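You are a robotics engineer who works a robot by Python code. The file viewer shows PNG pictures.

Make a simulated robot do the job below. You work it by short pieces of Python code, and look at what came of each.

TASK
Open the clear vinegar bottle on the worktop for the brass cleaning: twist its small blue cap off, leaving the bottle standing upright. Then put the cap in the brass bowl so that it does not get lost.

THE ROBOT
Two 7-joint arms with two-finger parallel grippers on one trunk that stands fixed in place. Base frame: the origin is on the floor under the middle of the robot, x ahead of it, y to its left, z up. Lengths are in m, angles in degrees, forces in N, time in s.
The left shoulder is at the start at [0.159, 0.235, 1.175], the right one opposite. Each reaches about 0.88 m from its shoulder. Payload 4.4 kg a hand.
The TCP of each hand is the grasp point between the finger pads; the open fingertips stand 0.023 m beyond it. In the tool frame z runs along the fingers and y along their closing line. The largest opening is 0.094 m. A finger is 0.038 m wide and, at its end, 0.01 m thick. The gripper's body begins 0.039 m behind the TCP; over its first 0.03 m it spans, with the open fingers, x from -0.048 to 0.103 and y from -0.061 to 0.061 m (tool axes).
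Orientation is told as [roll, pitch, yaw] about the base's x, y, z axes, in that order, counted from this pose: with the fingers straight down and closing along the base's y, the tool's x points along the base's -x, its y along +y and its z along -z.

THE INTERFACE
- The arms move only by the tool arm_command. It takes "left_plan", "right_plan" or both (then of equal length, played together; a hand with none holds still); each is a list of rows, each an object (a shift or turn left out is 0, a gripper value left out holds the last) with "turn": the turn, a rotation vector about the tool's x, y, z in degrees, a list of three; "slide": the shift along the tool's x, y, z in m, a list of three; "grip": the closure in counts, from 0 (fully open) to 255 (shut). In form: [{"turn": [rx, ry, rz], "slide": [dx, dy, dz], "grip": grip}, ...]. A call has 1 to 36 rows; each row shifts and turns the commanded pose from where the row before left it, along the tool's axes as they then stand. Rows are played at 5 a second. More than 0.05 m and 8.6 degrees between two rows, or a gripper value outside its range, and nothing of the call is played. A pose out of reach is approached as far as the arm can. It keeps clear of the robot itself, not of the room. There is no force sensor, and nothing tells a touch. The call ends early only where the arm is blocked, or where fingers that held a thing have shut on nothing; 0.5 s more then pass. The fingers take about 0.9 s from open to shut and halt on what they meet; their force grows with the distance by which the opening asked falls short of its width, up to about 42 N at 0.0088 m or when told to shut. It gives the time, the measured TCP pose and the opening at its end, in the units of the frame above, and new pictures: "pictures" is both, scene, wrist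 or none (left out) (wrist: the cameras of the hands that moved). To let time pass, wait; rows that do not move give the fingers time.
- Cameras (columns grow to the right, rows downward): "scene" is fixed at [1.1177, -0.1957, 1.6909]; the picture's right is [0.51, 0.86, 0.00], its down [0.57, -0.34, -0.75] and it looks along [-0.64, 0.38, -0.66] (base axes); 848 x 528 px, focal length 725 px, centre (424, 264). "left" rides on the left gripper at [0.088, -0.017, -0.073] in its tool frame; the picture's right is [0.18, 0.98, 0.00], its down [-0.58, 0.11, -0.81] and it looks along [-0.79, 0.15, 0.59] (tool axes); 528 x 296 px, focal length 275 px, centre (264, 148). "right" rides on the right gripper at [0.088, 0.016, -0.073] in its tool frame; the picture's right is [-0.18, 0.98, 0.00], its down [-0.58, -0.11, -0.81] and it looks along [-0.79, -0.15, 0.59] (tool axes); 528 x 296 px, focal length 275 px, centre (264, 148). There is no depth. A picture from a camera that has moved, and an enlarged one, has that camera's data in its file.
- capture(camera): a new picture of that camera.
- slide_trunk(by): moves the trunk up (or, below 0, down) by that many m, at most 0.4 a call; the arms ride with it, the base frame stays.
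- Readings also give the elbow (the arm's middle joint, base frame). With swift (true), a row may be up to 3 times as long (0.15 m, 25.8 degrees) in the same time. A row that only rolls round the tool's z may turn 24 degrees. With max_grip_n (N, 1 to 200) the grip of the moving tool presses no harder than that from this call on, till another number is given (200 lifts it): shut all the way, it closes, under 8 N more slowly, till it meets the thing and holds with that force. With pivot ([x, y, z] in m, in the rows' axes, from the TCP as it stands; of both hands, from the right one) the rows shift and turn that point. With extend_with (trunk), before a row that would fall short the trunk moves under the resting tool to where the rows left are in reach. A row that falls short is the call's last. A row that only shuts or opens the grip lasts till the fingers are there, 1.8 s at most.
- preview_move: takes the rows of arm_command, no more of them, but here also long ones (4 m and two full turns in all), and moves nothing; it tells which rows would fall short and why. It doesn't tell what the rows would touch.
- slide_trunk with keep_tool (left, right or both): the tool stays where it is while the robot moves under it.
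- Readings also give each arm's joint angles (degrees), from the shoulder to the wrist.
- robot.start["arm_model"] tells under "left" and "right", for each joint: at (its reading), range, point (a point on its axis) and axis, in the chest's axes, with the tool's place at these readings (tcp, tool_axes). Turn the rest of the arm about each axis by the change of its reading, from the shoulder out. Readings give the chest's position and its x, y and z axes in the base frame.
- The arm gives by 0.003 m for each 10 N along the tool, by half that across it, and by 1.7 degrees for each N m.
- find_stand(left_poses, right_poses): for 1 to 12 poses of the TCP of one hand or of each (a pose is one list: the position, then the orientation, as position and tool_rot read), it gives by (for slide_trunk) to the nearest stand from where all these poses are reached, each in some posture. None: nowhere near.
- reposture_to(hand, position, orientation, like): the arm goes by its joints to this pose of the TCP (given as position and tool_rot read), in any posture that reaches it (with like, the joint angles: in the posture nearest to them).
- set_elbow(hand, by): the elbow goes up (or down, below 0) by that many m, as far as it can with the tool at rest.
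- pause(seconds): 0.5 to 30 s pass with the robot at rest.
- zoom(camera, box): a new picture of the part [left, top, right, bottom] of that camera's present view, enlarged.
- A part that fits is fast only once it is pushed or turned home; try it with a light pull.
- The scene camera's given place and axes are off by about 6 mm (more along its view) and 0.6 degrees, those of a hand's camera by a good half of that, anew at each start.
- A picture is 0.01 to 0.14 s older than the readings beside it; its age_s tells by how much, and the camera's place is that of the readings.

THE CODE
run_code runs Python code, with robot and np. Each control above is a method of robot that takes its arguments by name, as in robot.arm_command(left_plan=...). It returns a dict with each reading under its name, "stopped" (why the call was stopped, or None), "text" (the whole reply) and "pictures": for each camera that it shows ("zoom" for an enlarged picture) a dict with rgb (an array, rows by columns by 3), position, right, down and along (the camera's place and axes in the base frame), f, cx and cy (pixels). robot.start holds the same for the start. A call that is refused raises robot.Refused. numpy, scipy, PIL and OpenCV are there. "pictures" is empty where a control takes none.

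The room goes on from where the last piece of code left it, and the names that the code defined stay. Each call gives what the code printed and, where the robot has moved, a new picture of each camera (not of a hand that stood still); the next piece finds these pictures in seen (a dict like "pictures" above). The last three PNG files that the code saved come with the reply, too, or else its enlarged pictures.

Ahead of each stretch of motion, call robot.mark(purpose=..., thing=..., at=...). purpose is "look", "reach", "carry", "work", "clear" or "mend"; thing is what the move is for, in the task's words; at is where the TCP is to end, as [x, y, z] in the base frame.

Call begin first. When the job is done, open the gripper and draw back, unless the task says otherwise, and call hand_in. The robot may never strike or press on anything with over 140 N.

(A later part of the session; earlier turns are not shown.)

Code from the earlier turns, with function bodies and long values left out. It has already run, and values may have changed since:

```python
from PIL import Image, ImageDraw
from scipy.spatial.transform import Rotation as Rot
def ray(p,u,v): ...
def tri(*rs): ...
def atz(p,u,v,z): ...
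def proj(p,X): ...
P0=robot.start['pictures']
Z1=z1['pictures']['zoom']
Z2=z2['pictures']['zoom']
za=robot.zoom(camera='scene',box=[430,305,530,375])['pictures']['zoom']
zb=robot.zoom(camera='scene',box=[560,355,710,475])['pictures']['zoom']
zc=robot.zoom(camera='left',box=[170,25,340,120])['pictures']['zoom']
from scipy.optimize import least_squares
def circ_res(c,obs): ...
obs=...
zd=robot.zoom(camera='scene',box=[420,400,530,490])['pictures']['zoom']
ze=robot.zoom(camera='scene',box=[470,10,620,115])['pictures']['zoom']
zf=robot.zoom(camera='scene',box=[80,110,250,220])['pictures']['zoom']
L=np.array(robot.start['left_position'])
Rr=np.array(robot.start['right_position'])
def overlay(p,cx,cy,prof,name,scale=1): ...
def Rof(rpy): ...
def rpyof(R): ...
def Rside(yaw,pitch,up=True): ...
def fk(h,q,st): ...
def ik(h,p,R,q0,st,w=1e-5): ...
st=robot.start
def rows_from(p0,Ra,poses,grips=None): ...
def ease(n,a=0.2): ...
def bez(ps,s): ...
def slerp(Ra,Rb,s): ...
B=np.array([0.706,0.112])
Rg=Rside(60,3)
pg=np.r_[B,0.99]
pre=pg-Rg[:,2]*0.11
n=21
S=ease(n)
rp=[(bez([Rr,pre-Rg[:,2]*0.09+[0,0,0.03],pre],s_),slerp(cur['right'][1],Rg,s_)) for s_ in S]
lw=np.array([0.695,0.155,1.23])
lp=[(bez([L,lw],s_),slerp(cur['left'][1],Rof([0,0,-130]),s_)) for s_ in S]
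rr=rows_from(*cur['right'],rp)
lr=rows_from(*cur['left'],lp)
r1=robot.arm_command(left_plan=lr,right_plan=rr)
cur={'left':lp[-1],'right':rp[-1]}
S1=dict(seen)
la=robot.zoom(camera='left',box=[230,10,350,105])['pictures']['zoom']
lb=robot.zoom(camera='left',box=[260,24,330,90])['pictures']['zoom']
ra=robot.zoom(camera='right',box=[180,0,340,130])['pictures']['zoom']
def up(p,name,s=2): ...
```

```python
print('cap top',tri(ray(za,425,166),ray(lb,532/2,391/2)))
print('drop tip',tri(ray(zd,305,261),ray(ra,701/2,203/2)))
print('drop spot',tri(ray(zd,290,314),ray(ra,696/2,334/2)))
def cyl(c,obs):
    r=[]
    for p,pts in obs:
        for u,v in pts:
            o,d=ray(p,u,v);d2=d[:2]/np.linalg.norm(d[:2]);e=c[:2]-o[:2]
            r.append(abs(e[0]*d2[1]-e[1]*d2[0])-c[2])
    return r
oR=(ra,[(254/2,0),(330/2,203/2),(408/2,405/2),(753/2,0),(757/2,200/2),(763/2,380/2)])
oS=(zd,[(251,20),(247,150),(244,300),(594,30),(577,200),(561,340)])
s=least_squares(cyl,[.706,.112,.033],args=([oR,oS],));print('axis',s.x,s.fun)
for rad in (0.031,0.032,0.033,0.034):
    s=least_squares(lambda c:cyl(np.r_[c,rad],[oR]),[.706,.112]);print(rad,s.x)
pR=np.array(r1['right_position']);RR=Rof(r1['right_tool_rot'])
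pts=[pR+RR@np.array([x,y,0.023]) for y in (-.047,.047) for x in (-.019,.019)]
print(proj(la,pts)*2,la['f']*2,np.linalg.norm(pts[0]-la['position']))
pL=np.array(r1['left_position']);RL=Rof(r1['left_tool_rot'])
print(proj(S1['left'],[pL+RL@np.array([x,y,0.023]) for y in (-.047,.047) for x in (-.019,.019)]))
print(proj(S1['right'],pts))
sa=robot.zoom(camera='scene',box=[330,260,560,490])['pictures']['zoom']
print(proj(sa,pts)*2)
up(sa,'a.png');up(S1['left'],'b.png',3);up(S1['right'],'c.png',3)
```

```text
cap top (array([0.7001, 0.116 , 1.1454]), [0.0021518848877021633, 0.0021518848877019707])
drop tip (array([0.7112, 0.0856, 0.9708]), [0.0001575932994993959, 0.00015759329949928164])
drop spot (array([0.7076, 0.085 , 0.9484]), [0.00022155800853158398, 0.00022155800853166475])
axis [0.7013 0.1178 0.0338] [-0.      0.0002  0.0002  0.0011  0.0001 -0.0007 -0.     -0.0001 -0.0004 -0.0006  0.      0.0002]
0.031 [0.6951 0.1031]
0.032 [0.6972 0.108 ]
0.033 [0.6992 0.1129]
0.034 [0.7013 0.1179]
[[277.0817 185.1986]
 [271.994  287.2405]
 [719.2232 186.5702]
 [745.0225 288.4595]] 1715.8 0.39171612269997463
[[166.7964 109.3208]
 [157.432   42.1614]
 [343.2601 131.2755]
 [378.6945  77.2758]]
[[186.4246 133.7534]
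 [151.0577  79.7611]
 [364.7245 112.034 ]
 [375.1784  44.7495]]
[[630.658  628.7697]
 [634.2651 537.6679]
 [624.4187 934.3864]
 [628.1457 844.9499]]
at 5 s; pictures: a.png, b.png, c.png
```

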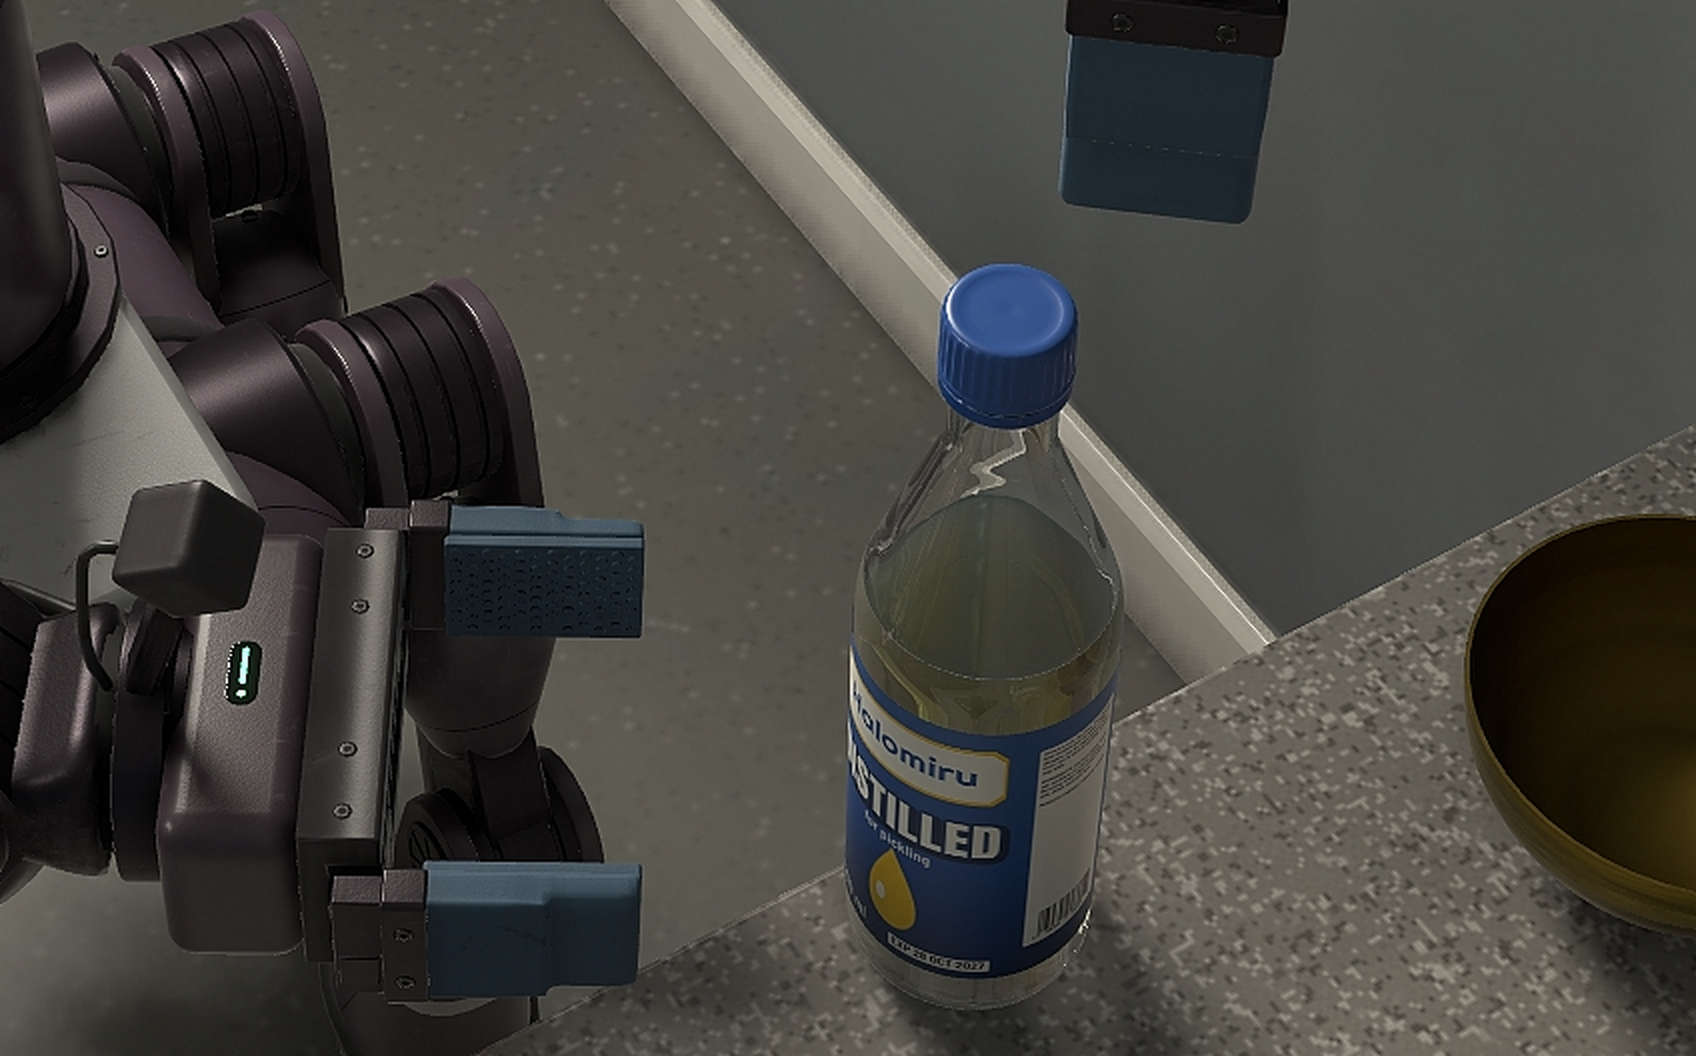

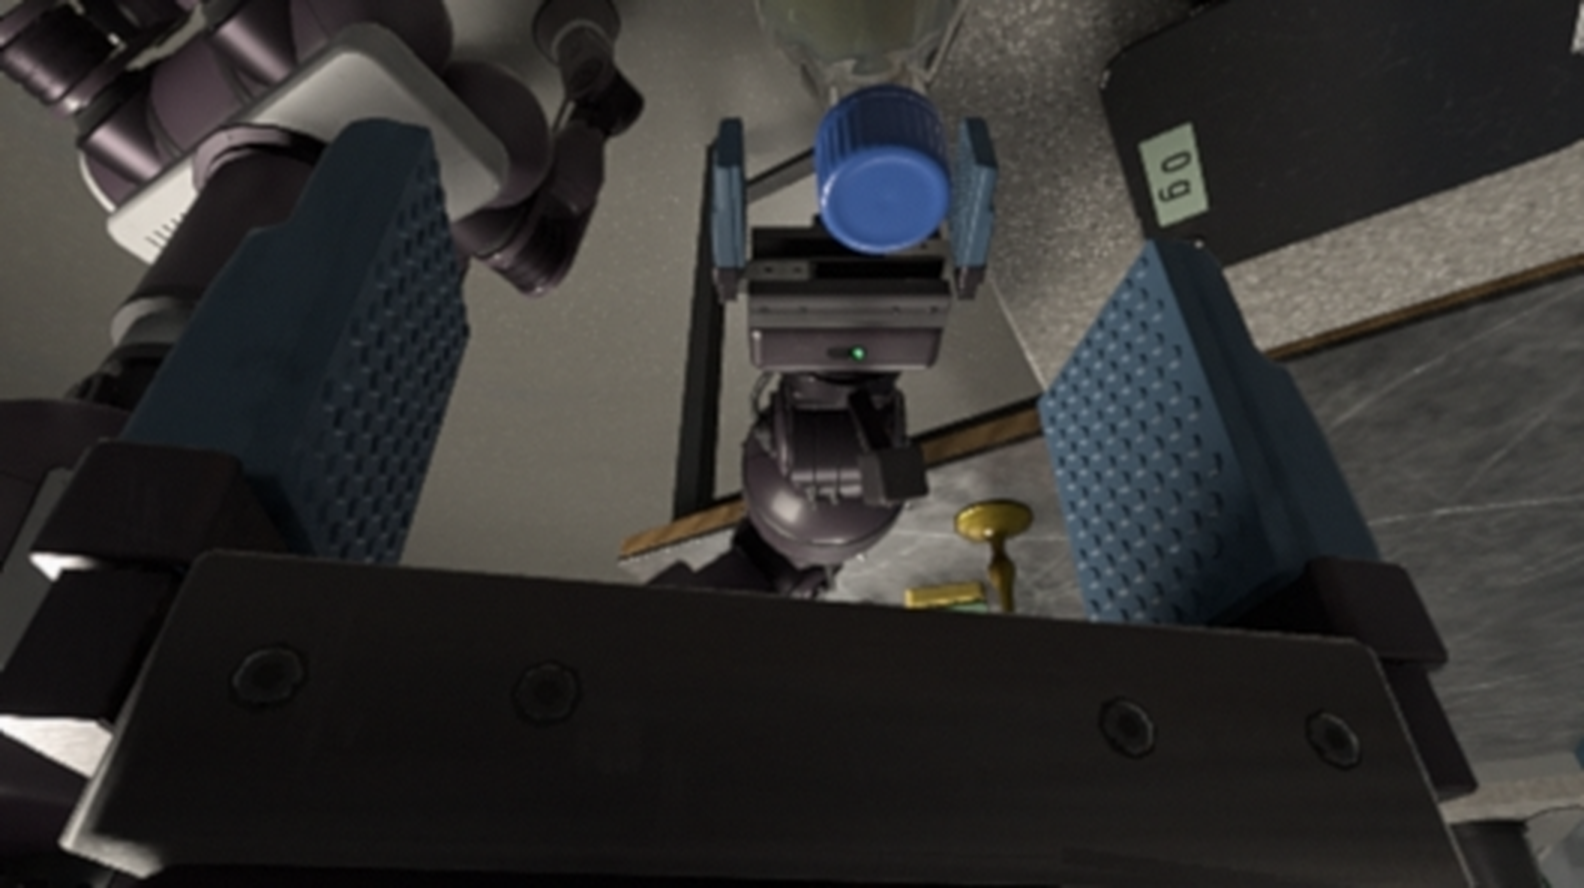

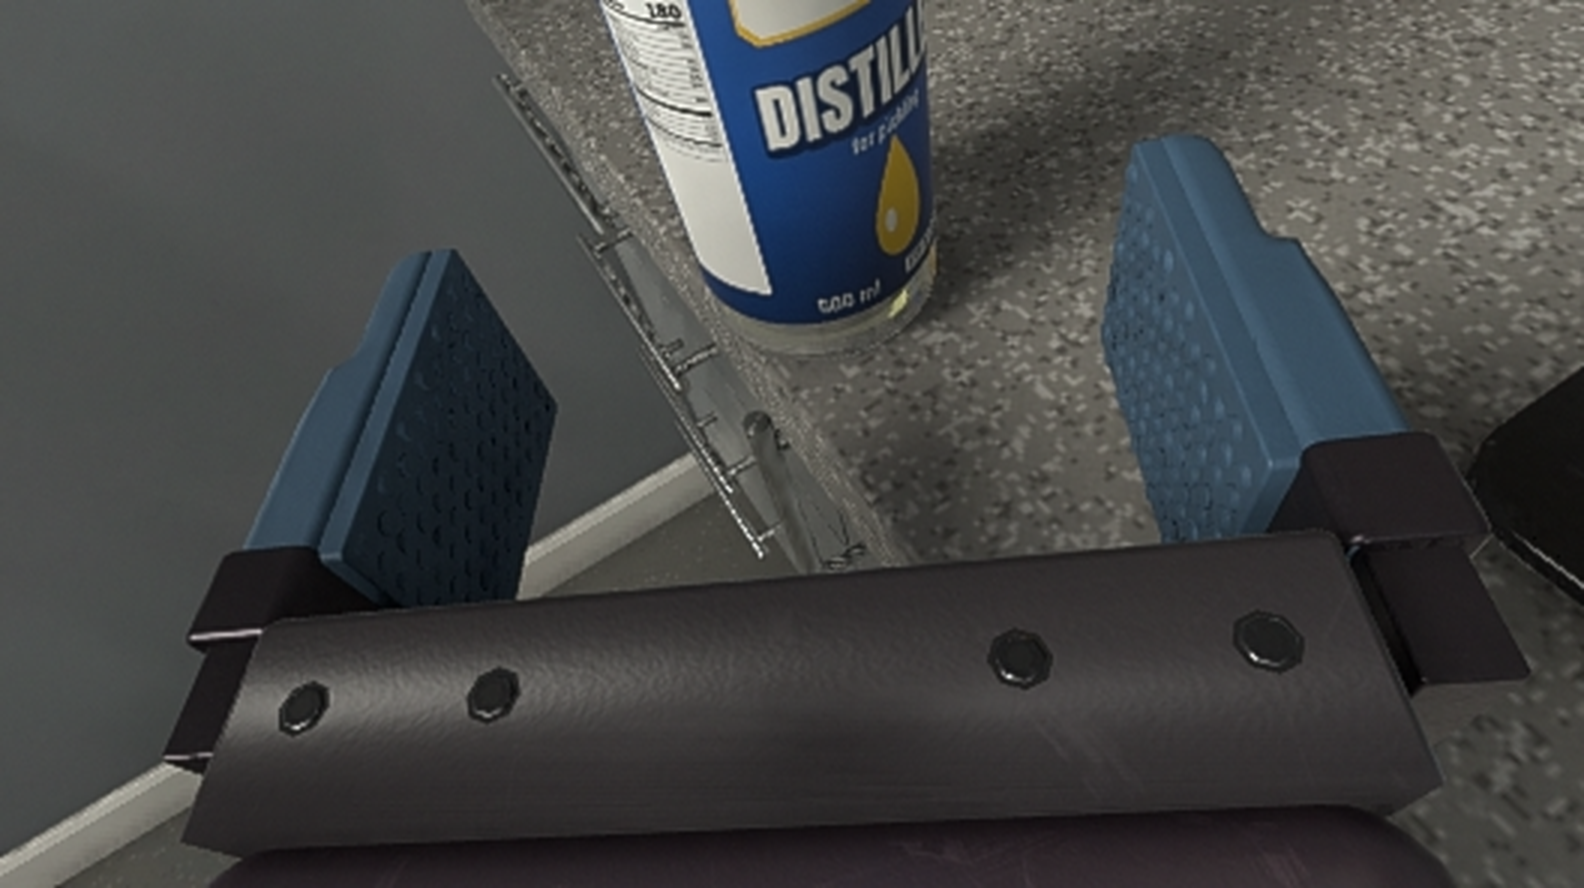

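```python
def corr(p,e):
    A=np.c_[p['right'],p['down'],p['along']];A2=A@Rot.from_rotvec(e[3:]).as_matrix()
    q=dict(p);q['position']=np.array(p['position'])+A@e[:3];q['right'],q['down'],q['along']=A2.T;return q
def pose(r,h): return np.array(r[h+'_position']),Rof(r[h+'_tool_rot'])
FO=[] # cam, pic, pose, sx, sy, u, v, sigma px
def addf(cam,p,ps,lst,sc,sig):
    for sx,sy,u,v in lst:FO.append((cam,p,ps,sx,sy,u/sc,v/sc,sig))
addf('left',S1['left'],pose(r1,'left'),[(-1,-1,469,331),(1,-1,428,128),(-1,1,1039,398),(1,1,1150,241)],3,0.8)
addf('right',S1['right'],pose(r1,'right'),[(-1,-1,558,408),(1,-1,455,250),(-1,1,1103,340),(1,1,1134,143)],3,0.8)
addf('left',la,pose(r1,'right'),[(-1,-1,262,182),(1,-1,256,284),(-1,1,723,180),(1,1,749,283)],2,2)
addf('scene',sa,pose(r1,'right'),[(-1,-1,642,636),(1,-1,644,538),(1,1,641,864)],2,2)
addf('scene',ze,pose(st,'left'),[(-1,1,502,305),(1,1,601,367),(1,-1,270,473)],1,4)
addf('scene',zf,pose(st,'right'),[(1,1,683,320),(1,-1,234,458)],1,4)
PO={'cap':[('scene',za,425,166,3),('left',lb,266,195.5,2)],
    'tip':[('scene',zd,305,261,3),('right',ra,350.5,101.5,1.5)],
    'spot':[('scene',zd,290,314,3),('right',ra,348,167,1.5)],
    'corner':[('scene',P0['scene'],765,283,1.5),('left',P0['left'],447,41,1.5)],
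    'glass':[('scene',P0['scene'],745,375,1.5),('left',zc,435,238,3)]}
CO=[('right',)+oR,('scene',)+oS]
cams=['scene','left','right']
def solve(tie=True):
    names=list(PO)
    x0=np.r_[np.zeros(18),.019,.048,.023,.701,.117,.0335,.776,.3,.963,.063]
    for k in names:x0=np.r_[x0,tri(*[ray(p,u,v) for c,p,u,v,s in PO[k]])[0]]
    def f(x):
        E={c:x[6*i:6*i+6] for i,c in enumerate(cams)};r=[]
        for c in cams:
            k=1 if c=='scene' else .6
            r+=list(E[c][:3]/(0.005*k))+list(E[c][3:]/np.radians(0.5*k))
        g=x[18:21];r+=list((g-[.019,.048,.023])/0.0007)
        for c,p,(pp,RR),sx,sy,u,v,sig in FO:
            r+=list((proj(corr(p,E[c]),pp+RR@(g*[sx,sy,1]))[0]-[u,v])/sig)
        for c,p,pts in CO:r+=list(np.array(cyl(x[21:24],[(corr(p,E[c]),pts)]))/0.0006)
        r+=list(np.array(circ_res(x[24:28],[(corr(zb,E['scene']),obs[0][1]),(corr(zc,E['left']),obs[1][1])]))/0.0015)
        for i,k in enumerate(names):
            X=x[28+3*i:31+3*i]
            for c,p,u,v,sig in PO[k]:r+=list((proj(corr(p,E[c]),X)[0]-[u,v])/sig)
        if tie:r+=list((x[28:30]-x[21:23])/0.0004)
        return r
    s=least_squares(f,x0,x_scale=0.001);x=s.x
    E={c:x[6*i:6*i+6] for i,c in enumerate(cams)}
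    print('rms',np.sqrt(np.mean(s.fun**2)),'max',np.abs(s.fun).max())
    for c in cams:print(c,E[c][:3],np.degrees(E[c][3:]))
    print('finger',x[18:21],'axis',x[21:24],'bowl',x[24:28])
    X={k:x[28+3*i:31+3*i] for i,k in enumerate(names)};print(X)
    return E,x,X
E,xx,X=solve(False);E,xx,X=solve()
prof=[(0.903,0.032),(0.92,0.0337),(1.01,0.0337),(1.04,0.0337),(X['cap'][2]-0.02,0.0155),(X['cap'][2],0.014)]
overlay(corr(Z1,E['scene']),*xx[21:23],prof,'o1.png');overlay(corr(Z2,E['left']),*xx[21:23],prof,'o2.png',1.6);overlay(corr(ra,E['right']),*xx[21:23],prof,'o3.png',1.6)
```

```text
rms 4.7421224143164595 max 23.669547579068478
scene [ 0.0168 -0.0317 -0.015 ] [-1.53   -1.4907  0.3635]
left [ 0.0016 -0.0007  0.0105] [ 0.0572 -0.1408  0.1785]
right [-0.001   0.0013  0.0029] [0.4105 0.217  0.084 ]
finger [0.0163 0.0465 0.0209] axis [0.6986 0.1121 0.0334] bowl [0.7741 0.2989 0.966  0.0624]
{'cap': array([0.6983, 0.1173, 1.1531]), 'tip': array([0.7072, 0.0805, 0.9748]), 'spot': array([0.704 , 0.0795, 0.9534]), 'corner': array([0.6664, 0.6827, 0.9078]), 'glass': array([0.8062, 0.459 , 0.9704])}
rms 4.749869185790057 max 23.197127991929165
scene [ 0.0098 -0.0315 -0.0159] [-1.535  -1.0063  0.2864]
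left [ 0.0015 -0.0005  0.0103] [-0.0178 -0.0873  0.2039]
right [0.     0.0012 0.0028] [ 0.226  -0.2139 -0.1387]
finger [0.0162 0.0465 0.0205] axis [0.6981 0.1141 0.0336] bowl [0.7753 0.2998 0.9659 0.0626]
{'cap': array([0.6981, 0.1157, 1.1523]), 'tip': array([0.7071, 0.0814, 0.9737]), 'spot': array([0.7039, 0.0805, 0.952 ]), 'corner': array([0.6686, 0.6869, 0.9068]), 'glass': array([0.8079, 0.4605, 0.9702])}
at 5 s; pictures: o1.png, o2.png, o3.png
```

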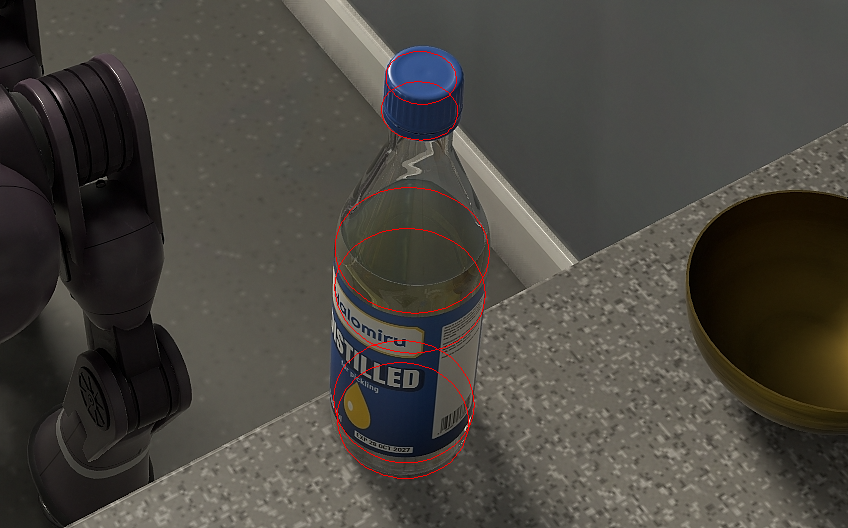

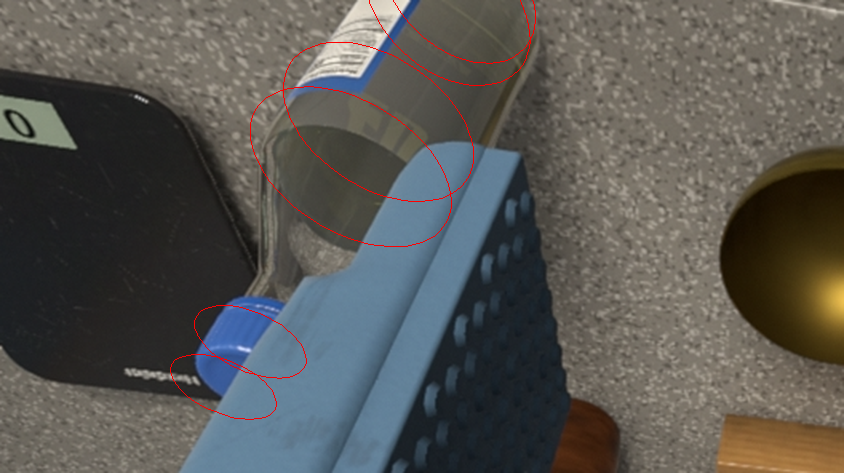

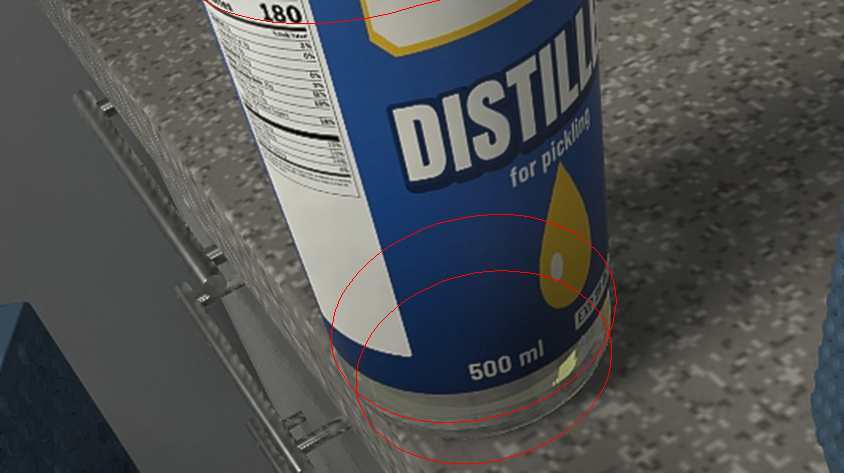

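```python
FO=[(c,p,ps,(-sx if (p is ze or p is zf) else sx),sy,u,v,sig) for c,p,ps,sx,sy,u,v,sig in FO]
E,xx,X=solve(False);E,xx,X=solve()
prof=[(0.91,0.032),(0.92,0.0337),(1.01,0.0337),(1.04,0.0337),(X['cap'][2]-0.02,0.0155),(X['cap'][2],0.014)]
overlay(corr(Z1,E['scene']),*xx[21:23],prof,'o1.png');overlay(corr(Z2,E['left']),*xx[21:23],prof,'o2.png',1.6);overlay(corr(ra,E['right']),*xx[21:23],prof,'o3.png',1.6)
```

```text
rms 0.5217175768869782 max 1.9173304266573474
scene [-0.002  -0.0036  0.0043] [-0.1125  0.0054  0.1994]
left [ 0.0018 -0.0024  0.0058] [-0.1191 -0.0899  0.118 ]
right [-0.0009 -0.0006 -0.0014] [0.1479 0.1159 0.089 ]
finger [0.0186 0.0483 0.0233] axis [0.7001 0.1149 0.0334] bowl [0.7743 0.2992 0.9641 0.0625]
{'cap': array([0.6994, 0.1152, 1.1465]), 'tip': array([0.7095, 0.0832, 0.9751]), 'spot': array([0.706 , 0.0826, 0.9531]), 'corner': array([0.6676, 0.692 , 0.9046]), 'glass': array([0.8068, 0.4606, 0.9679])}
rms 0.5271728976217007 max 1.8737743589290803
scene [-0.0017 -0.0033  0.0042] [-0.0894 -0.0123  0.2026]
left [ 0.0019 -0.0023  0.0056] [-0.1208 -0.095   0.1223]
right [-0.0006 -0.0006 -0.0015] [0.1082 0.006  0.0281]
finger [0.0186 0.0484 0.0232] axis [0.6998 0.1151 0.0334] bowl [0.7743 0.2992 0.9642 0.0625]
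{'cap': array([0.6996, 0.1152, 1.1466]), 'tip': array([0.7094, 0.0833, 0.975 ]), 'spot': array([0.7059, 0.0827, 0.953 ]), 'corner': array([0.6675, 0.6919, 0.9048]), 'glass': array([0.8068, 0.4605, 0.968 ])}
at 5 s; pictures: o1.png, o2.png, o3.png
```

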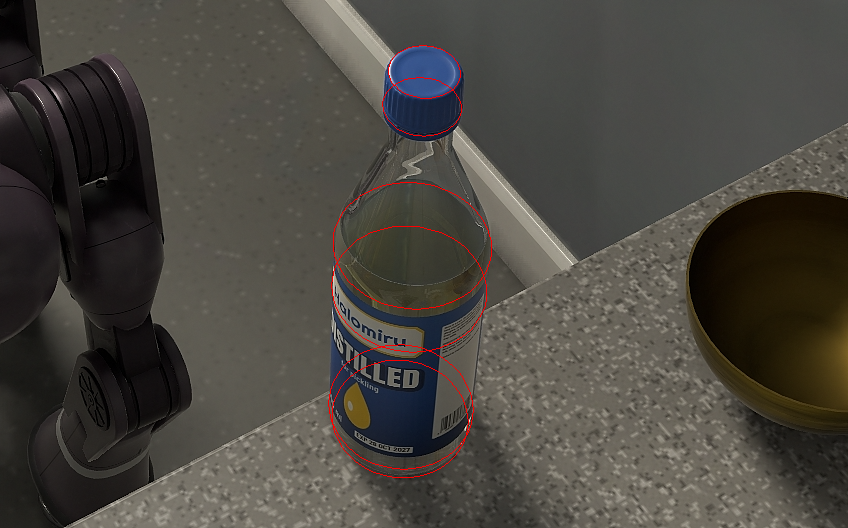

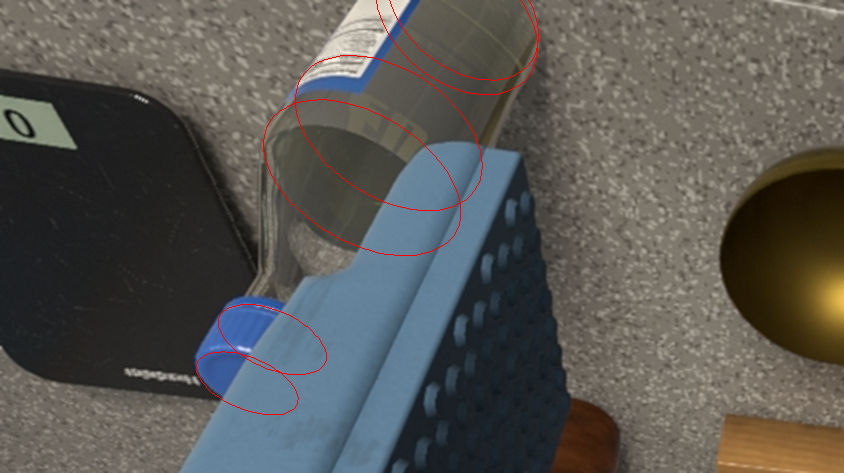

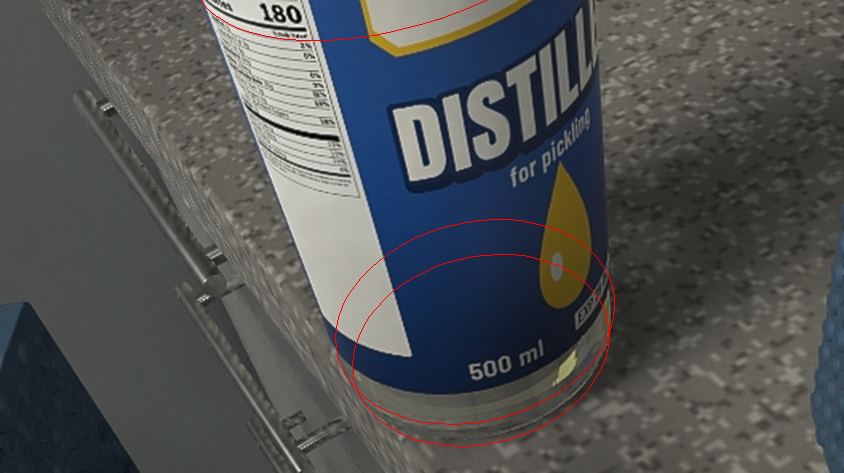

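```python
B=np.array([0.6997,0.1151]);capz=1.1466
cur={h:pose(r1,h) for h in ('left','right')}
pg=np.r_[B,0.995]-Rg[:,2]*0.003
n=13;S=ease(n)
rp=[(bez([cur['right'][0],pg-Rg[:,2]*0.075,pg-Rg[:,2]*0.035,pg],s_),slerp(cur['right'][1],Rg,s_)) for s_ in S]
lh=np.r_[B,1.175]
lp=[(bez([cur['left'][0],np.r_[B,1.215],lh],s_),slerp(cur['left'][1],Rof([0,0,-214]),s_)) for s_ in S]
rr=rows_from(*cur['right'],rp)+[{'grip':255}]
lr=rows_from(*cur['left'],lp,[100]*n)+[{'grip':100}]
print(max(np.linalg.norm(r.get('turn',0)) for r in lr))
pv=robot.preview_move(left_plan=lr,right_plan=rr)['text'];print(pv)
assert 'every row' in pv
robot.mark(purpose='reach',thing='vinegar bottle',at=[float(x) for x in pg])
r2=robot.arm_command(left_plan=lr,right_plan=rr,max_grip_n=35)
print(r2['text']);print(pg,lh)
```

```text
8.01989282589708
every row is in reach
time: 8.9
left_position: [0.6995, 0.1161, 1.1739]
left_tool_rot: [-0.1, -0.1, 146.5]
left_width: 0.057
left_joint angles: [112.0, 53.0, -66.6, 84.2, 100.7, -102.6, -155.7]
left_elbow: [0.4952, 0.381, 1.2574]
right_position: [0.6989, 0.1116, 0.9946]
right_tool_rot: [-0.3, 87.2, -120.4]
right_width: 0.0635
right_joint angles: [61.1, 22.5, -39.4, 94.8, -133.2, 22.3, -1.0]
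right_elbow: [0.4292, -0.301, 0.9089]
left joints allow a turn about the tool's z of: [10.0, -330.0]
right joints allow a turn about the tool's z of: [120.0, -210.0]
trunk travel left (down, up): [-0.166, 0.222]
chest position: [0.1119, 0.0004, 1.1577]
chest axes: [[0.9491, 0.0, -0.3151], [0.0, 1.0, 0.0], [0.3151, 0.0, 0.9491]]
[0.6982 0.1125 0.9952] [0.6997 0.1151 1.175 ]
at 9 s; pictures: scene, right, left
```

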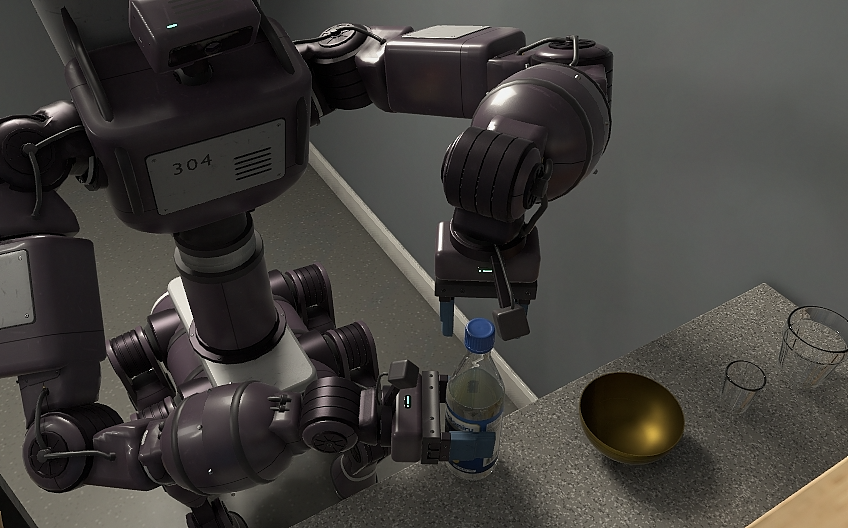

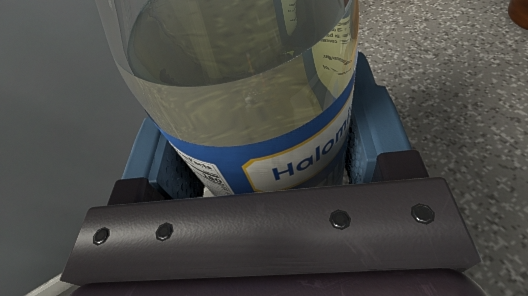

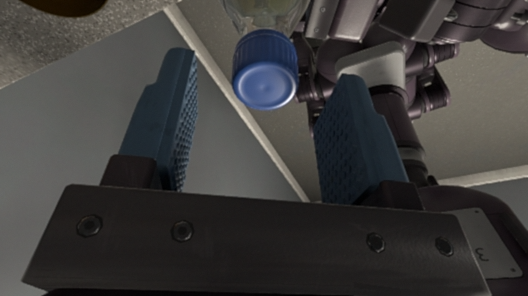

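```python
lc=robot.zoom(camera='left',box=[215,22,315,118])['pictures']['zoom']
sb=robot.zoom(camera='scene',box=[430,305,530,375])['pictures']['zoom']
cp=[(capz-0.02,0.0155),(capz,0.013),(capz,0.0005)]
overlay(corr(lc,E['left']),*B,cp,'o1.png',2);overlay(corr(sb,E['scene']),*B,cp,'o2.png')
```

```text
at 9 s; pictures: o1.png, o2.png
```

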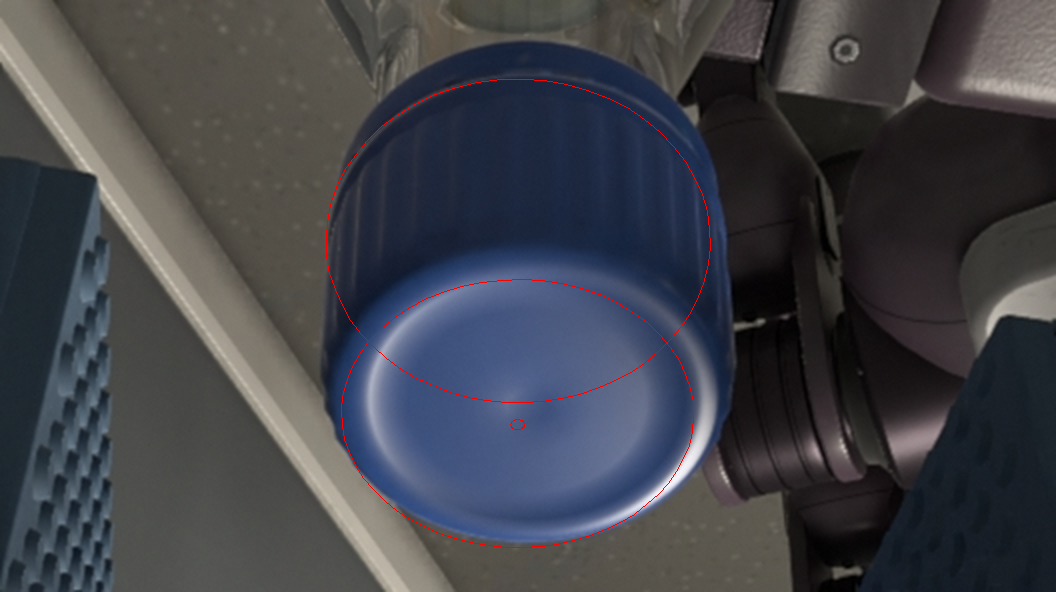

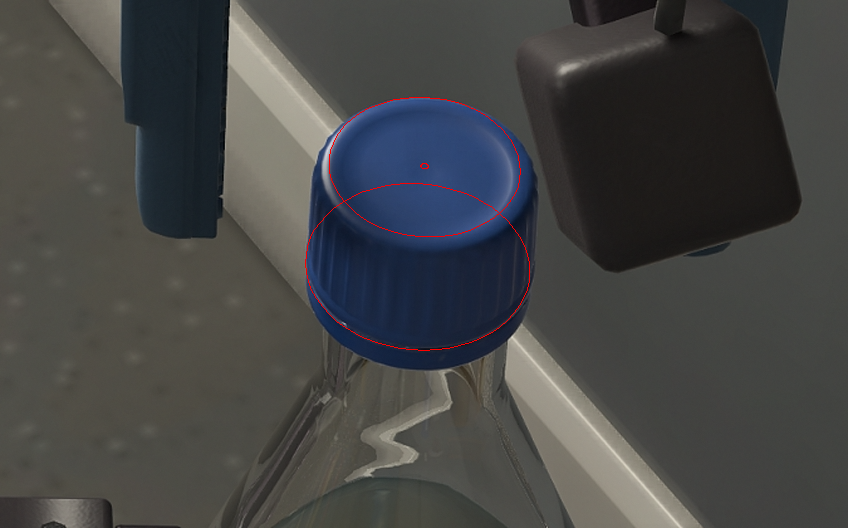

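```python
C=np.array([0.7002,0.1145,1.152])
p0,Ra=pose(r2,'left')
S=ease(4,0.3)
lp=[(bez([p0,C],s_),slerp(Ra,Rof([0,0,146.3]),s_)) for s_ in S]
lr=rows_from(p0,Ra,lp)+[{'grip':255}]
robot.mark(purpose='reach',thing='blue cap',at=[float(x) for x in C])
r3=robot.arm_command(left_plan=lr,max_grip_n=40)
print(r3['text'])
```

```text
time: 11.2
left_position: [0.7001, 0.1138, 1.1525]
left_tool_rot: [-0.1, 0.0, 145.9]
left_width: 0.0304
left_joint angles: [110.0, 52.8, -66.8, 85.5, 99.3, -100.9, -155.6]
left_elbow: [0.4971, 0.3826, 1.2418]
right_position: [0.6988, 0.1115, 0.9946]
right_tool_rot: [0.2, 87.1, -120.2]
right_width: 0.0635
right_joint angles: [61.1, 22.6, -39.4, 94.9, -133.2, 22.2, -1.1]
right_elbow: [0.4292, -0.301, 0.9089]
left joints allow a turn about the tool's z of: [10.0, -330.0]
trunk travel left (down, up): [-0.166, 0.222]
chest position: [0.1119, 0.0004, 1.1577]
chest axes: [[0.9491, 0.0, -0.315], [0.0, 1.0, 0.0], [0.315, 0.0, 0.9491]]
at 11 s; pictures: scene, left
```

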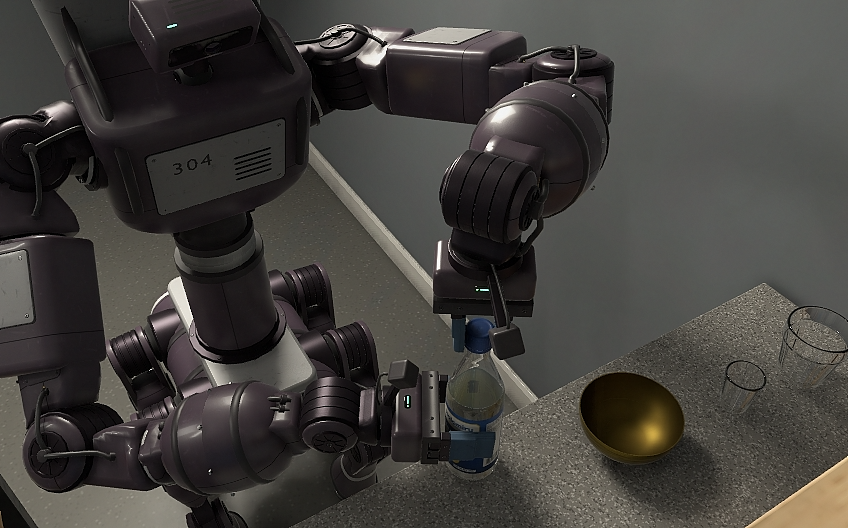

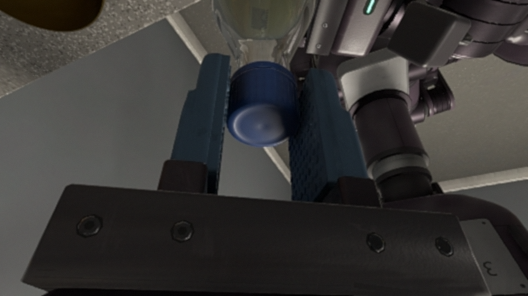

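```python
g0=robot.zoom(camera='left',box=[180,20,350,160])['pictures']['zoom']
robot.mark(purpose='work',thing='blue cap',at=[0.7002,0.1145,1.155])
def twist(angs,pitch=0.003): return [{'turn':[0,0,-a],'slide':[0,0,-pitch*a/360]} for a in angs]
r4=robot.arm_command(left_plan=twist([4,7]+[8.5]*6))
print(r4['text'])
g1=robot.zoom(camera='left',box=[180,20,350,160])['pictures']['zoom']
rc=robot.capture(camera='right')['pictures']['right']
up(g0,'a.png');up(g1,'b.png');up(rc,'c.png',1)
```

```text
time: 13.2
left_position: [0.7002, 0.1136, 1.1515]
left_tool_rot: [-0.1, 0.2, -151.9]
left_width: 0.0302
left_joint angles: [112.0, 53.3, -70.2, 85.3, 101.1, -99.0, -94.0]
left_elbow: [0.4935, 0.3838, 1.2545]
right_position: [0.6986, 0.1114, 0.9946]
right_tool_rot: [-3.0, 87.1, -123.1]
right_width: 0.0635
right_joint angles: [61.1, 22.7, -39.6, 94.7, -132.8, 22.1, -1.1]
right_elbow: [0.4281, -0.303, 0.9113]
left joints allow a turn about the tool's z of: [70.0, -270.0]
trunk travel left (down, up): [-0.166, 0.222]
chest position: [0.1115, 0.0005, 1.1583]
chest axes: [[0.9497, 0.0, -0.3132], [0.0, 1.0, -0.0001], [0.3132, 0.0001, 0.9497]]
at 13 s; pictures: scene, right, left, a.png, b.png, c.png
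```

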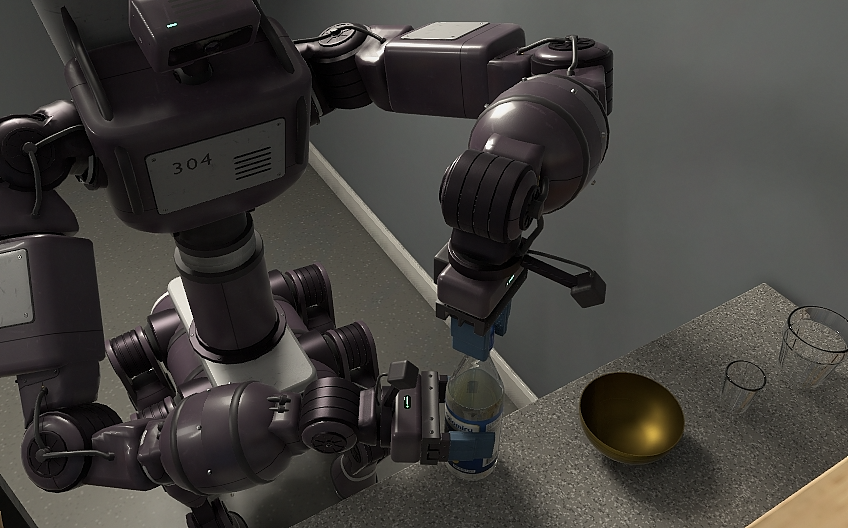

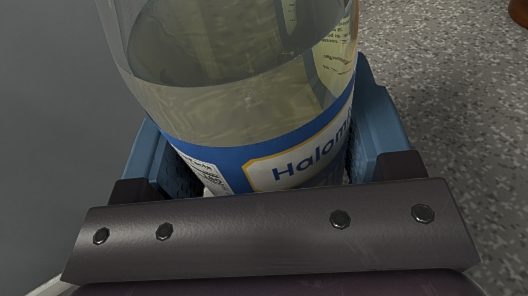

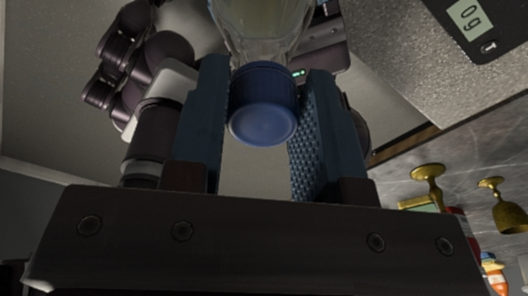

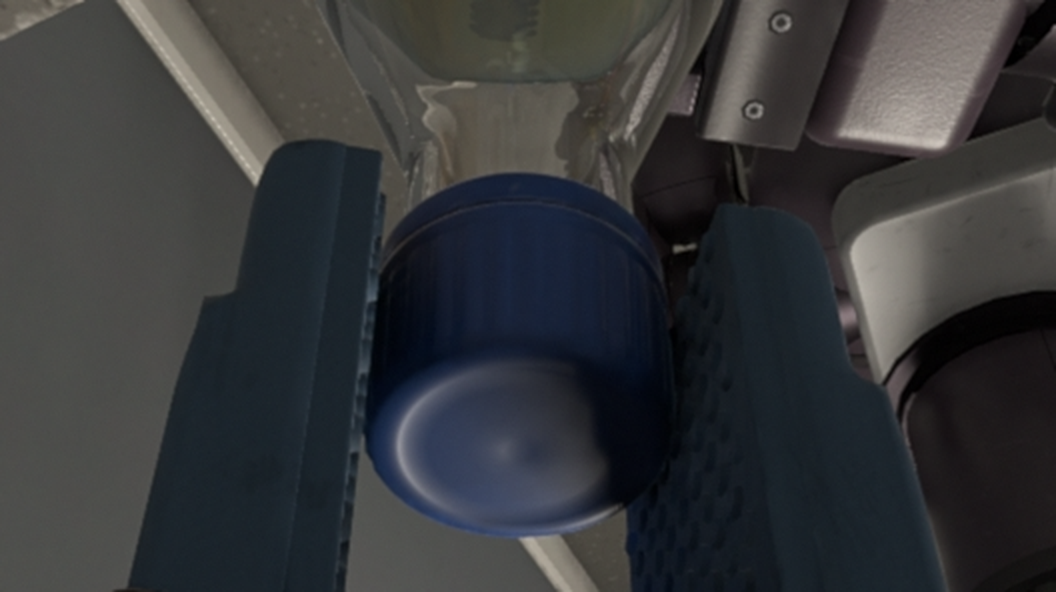

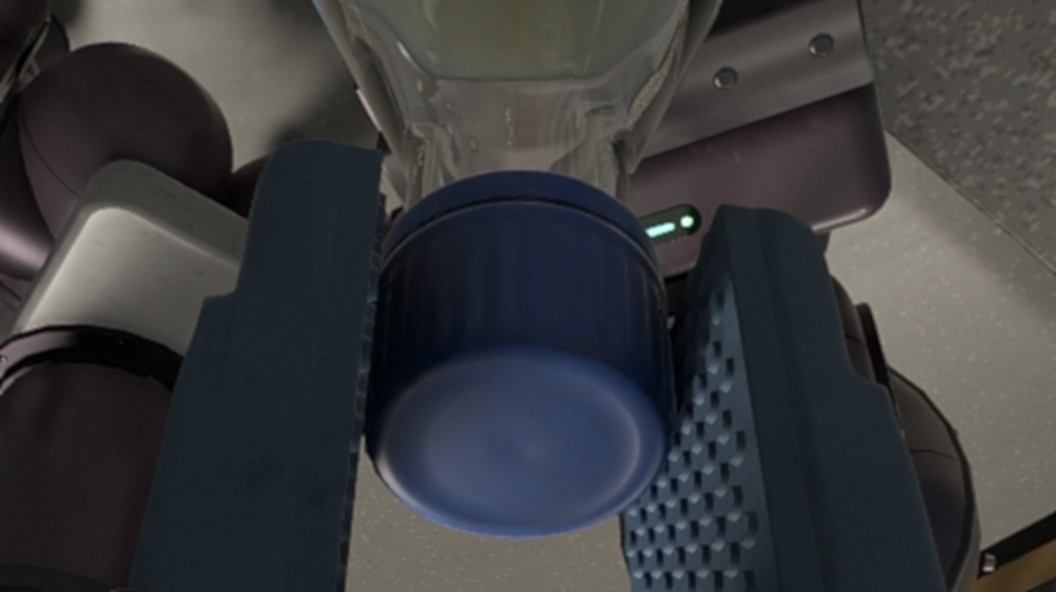

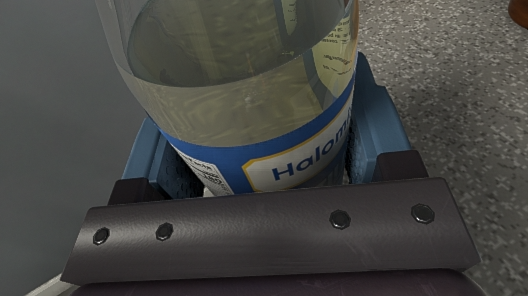

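```python
robot.mark(purpose='work',thing='blue cap',at=[0.7002,0.1140,1.155])
r5=robot.arm_command(left_plan=twist([6]+[8.5]*29+[5],0.004))
print(r5['text'])
g2=robot.zoom(camera='left',box=[180,20,350,160])['pictures']['zoom']
sc=robot.zoom(camera='scene',box=[430,305,530,385])['pictures']['zoom']
up(g2,'a.png');up(sc,'b.png',1)
```

```text
time: 19.8
left_position: [0.7001, 0.113, 1.1572]
left_tool_rot: [0.0, -0.1, 105.5]
left_width: 0.0302
left_joint angles: [126.6, 55.2, -92.6, 85.3, 113.7, -87.2, 159.7]
left_elbow: [0.4739, 0.3742, 1.3247]
right_position: [0.6984, 0.1116, 0.9946]
right_tool_rot: [-1.3, 87.0, -121.4]
right_width: 0.0635
right_joint angles: [61.1, 22.6, -39.3, 95.1, -133.2, 22.6, -1.0]
right_elbow: [0.4293, -0.3031, 0.9089]
left joints allow a turn about the tool's z of: [330.0, -10.0]
trunk travel left (down, up): [-0.166, 0.222]
chest position: [0.111, 0.0007, 1.1587]
chest axes: [[0.9484, 0.0001, -0.3172], [0.0, 1.0, 0.0002], [0.3172, -0.0002, 0.9484]]
at 20 s; pictures: scene, left, a.png, b.png
```

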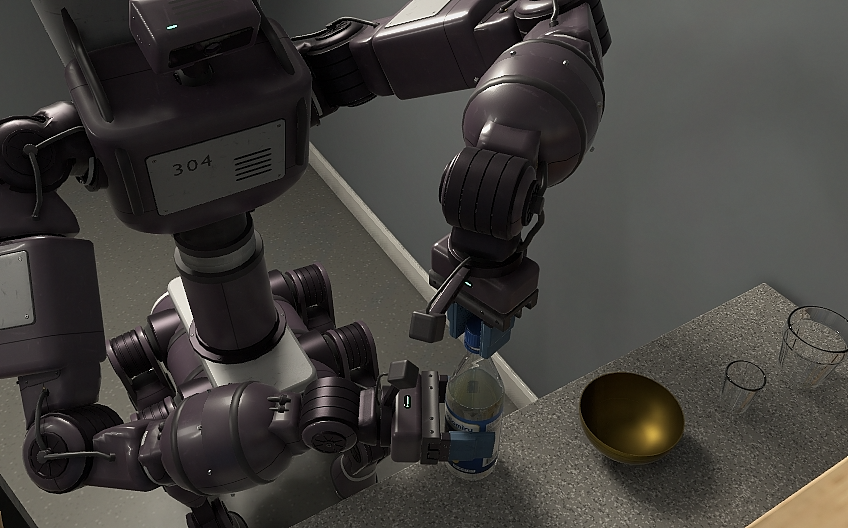

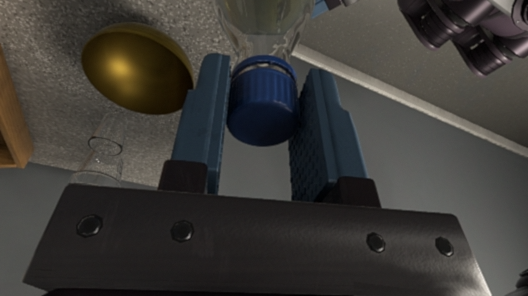

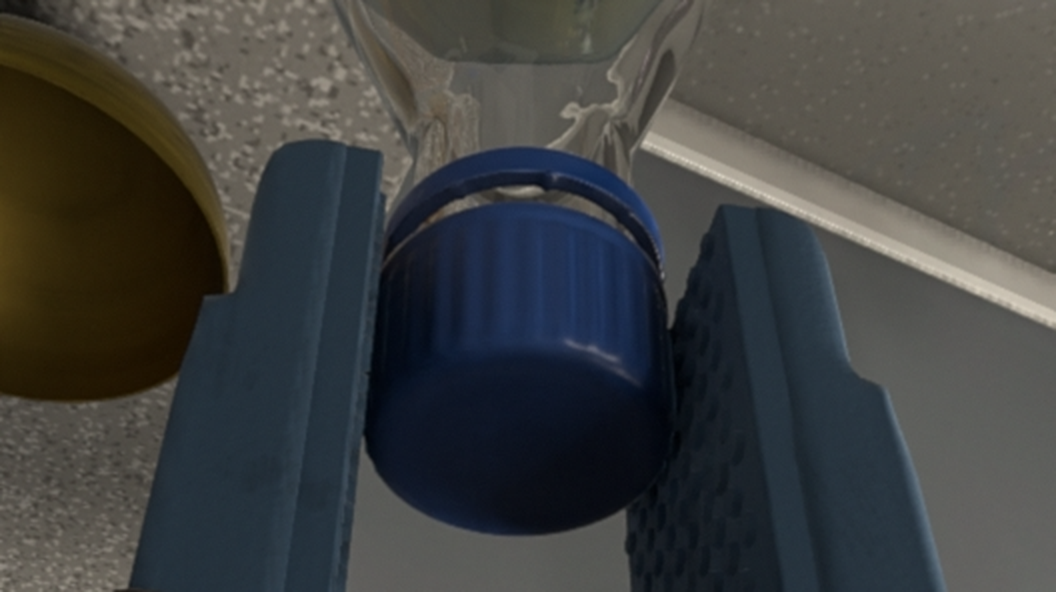

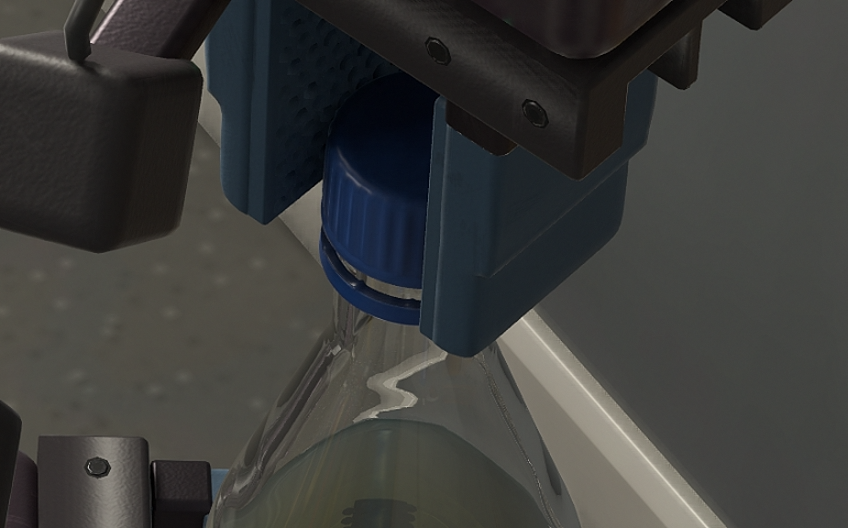

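```python
robot.mark(purpose='work',thing='blue cap',at=[0.7001,0.1135,1.161])
r6=robot.arm_command(left_plan=[{'turn':[0,0,-2],'slide':[0,0,-0.002]}]*2)
print(r6['text'])
g3=robot.zoom(camera='left',box=[180,20,350,160])['pictures']['zoom']
sd=robot.zoom(camera='scene',box=[430,305,530,385])['pictures']['zoom']
up(g3,'a.png');up(sd,'b.png',1)
```

```text
time: 20.6
left_position: [0.7002, 0.1144, 1.1598]
left_tool_rot: [0.1, -0.3, 109.5]
left_width: 0.0302
left_joint angles: [127.0, 55.3, -92.7, 85.1, 114.1, -87.4, 163.5]
left_elbow: [0.4745, 0.373, 1.3275]
right_position: [0.6983, 0.1116, 0.9946]
right_tool_rot: [-0.1, 87.2, -120.2]
right_width: 0.0635
right_joint angles: [61.1, 22.6, -39.3, 95.1, -133.2, 22.5, -1.0]
right_elbow: [0.4275, -0.303, 0.9048]
left joints allow a turn about the tool's z of: [340.0, -10.0]
trunk travel left (down, up): [-0.166, 0.222]
chest position: [0.111, 0.0009, 1.1588]
chest axes: [[0.9484, 0.0, -0.3171], [0.0, 1.0, 0.0], [0.3171, 0.0, 0.9484]]
at 21 s; pictures: scene, left, a.png, b.png
```

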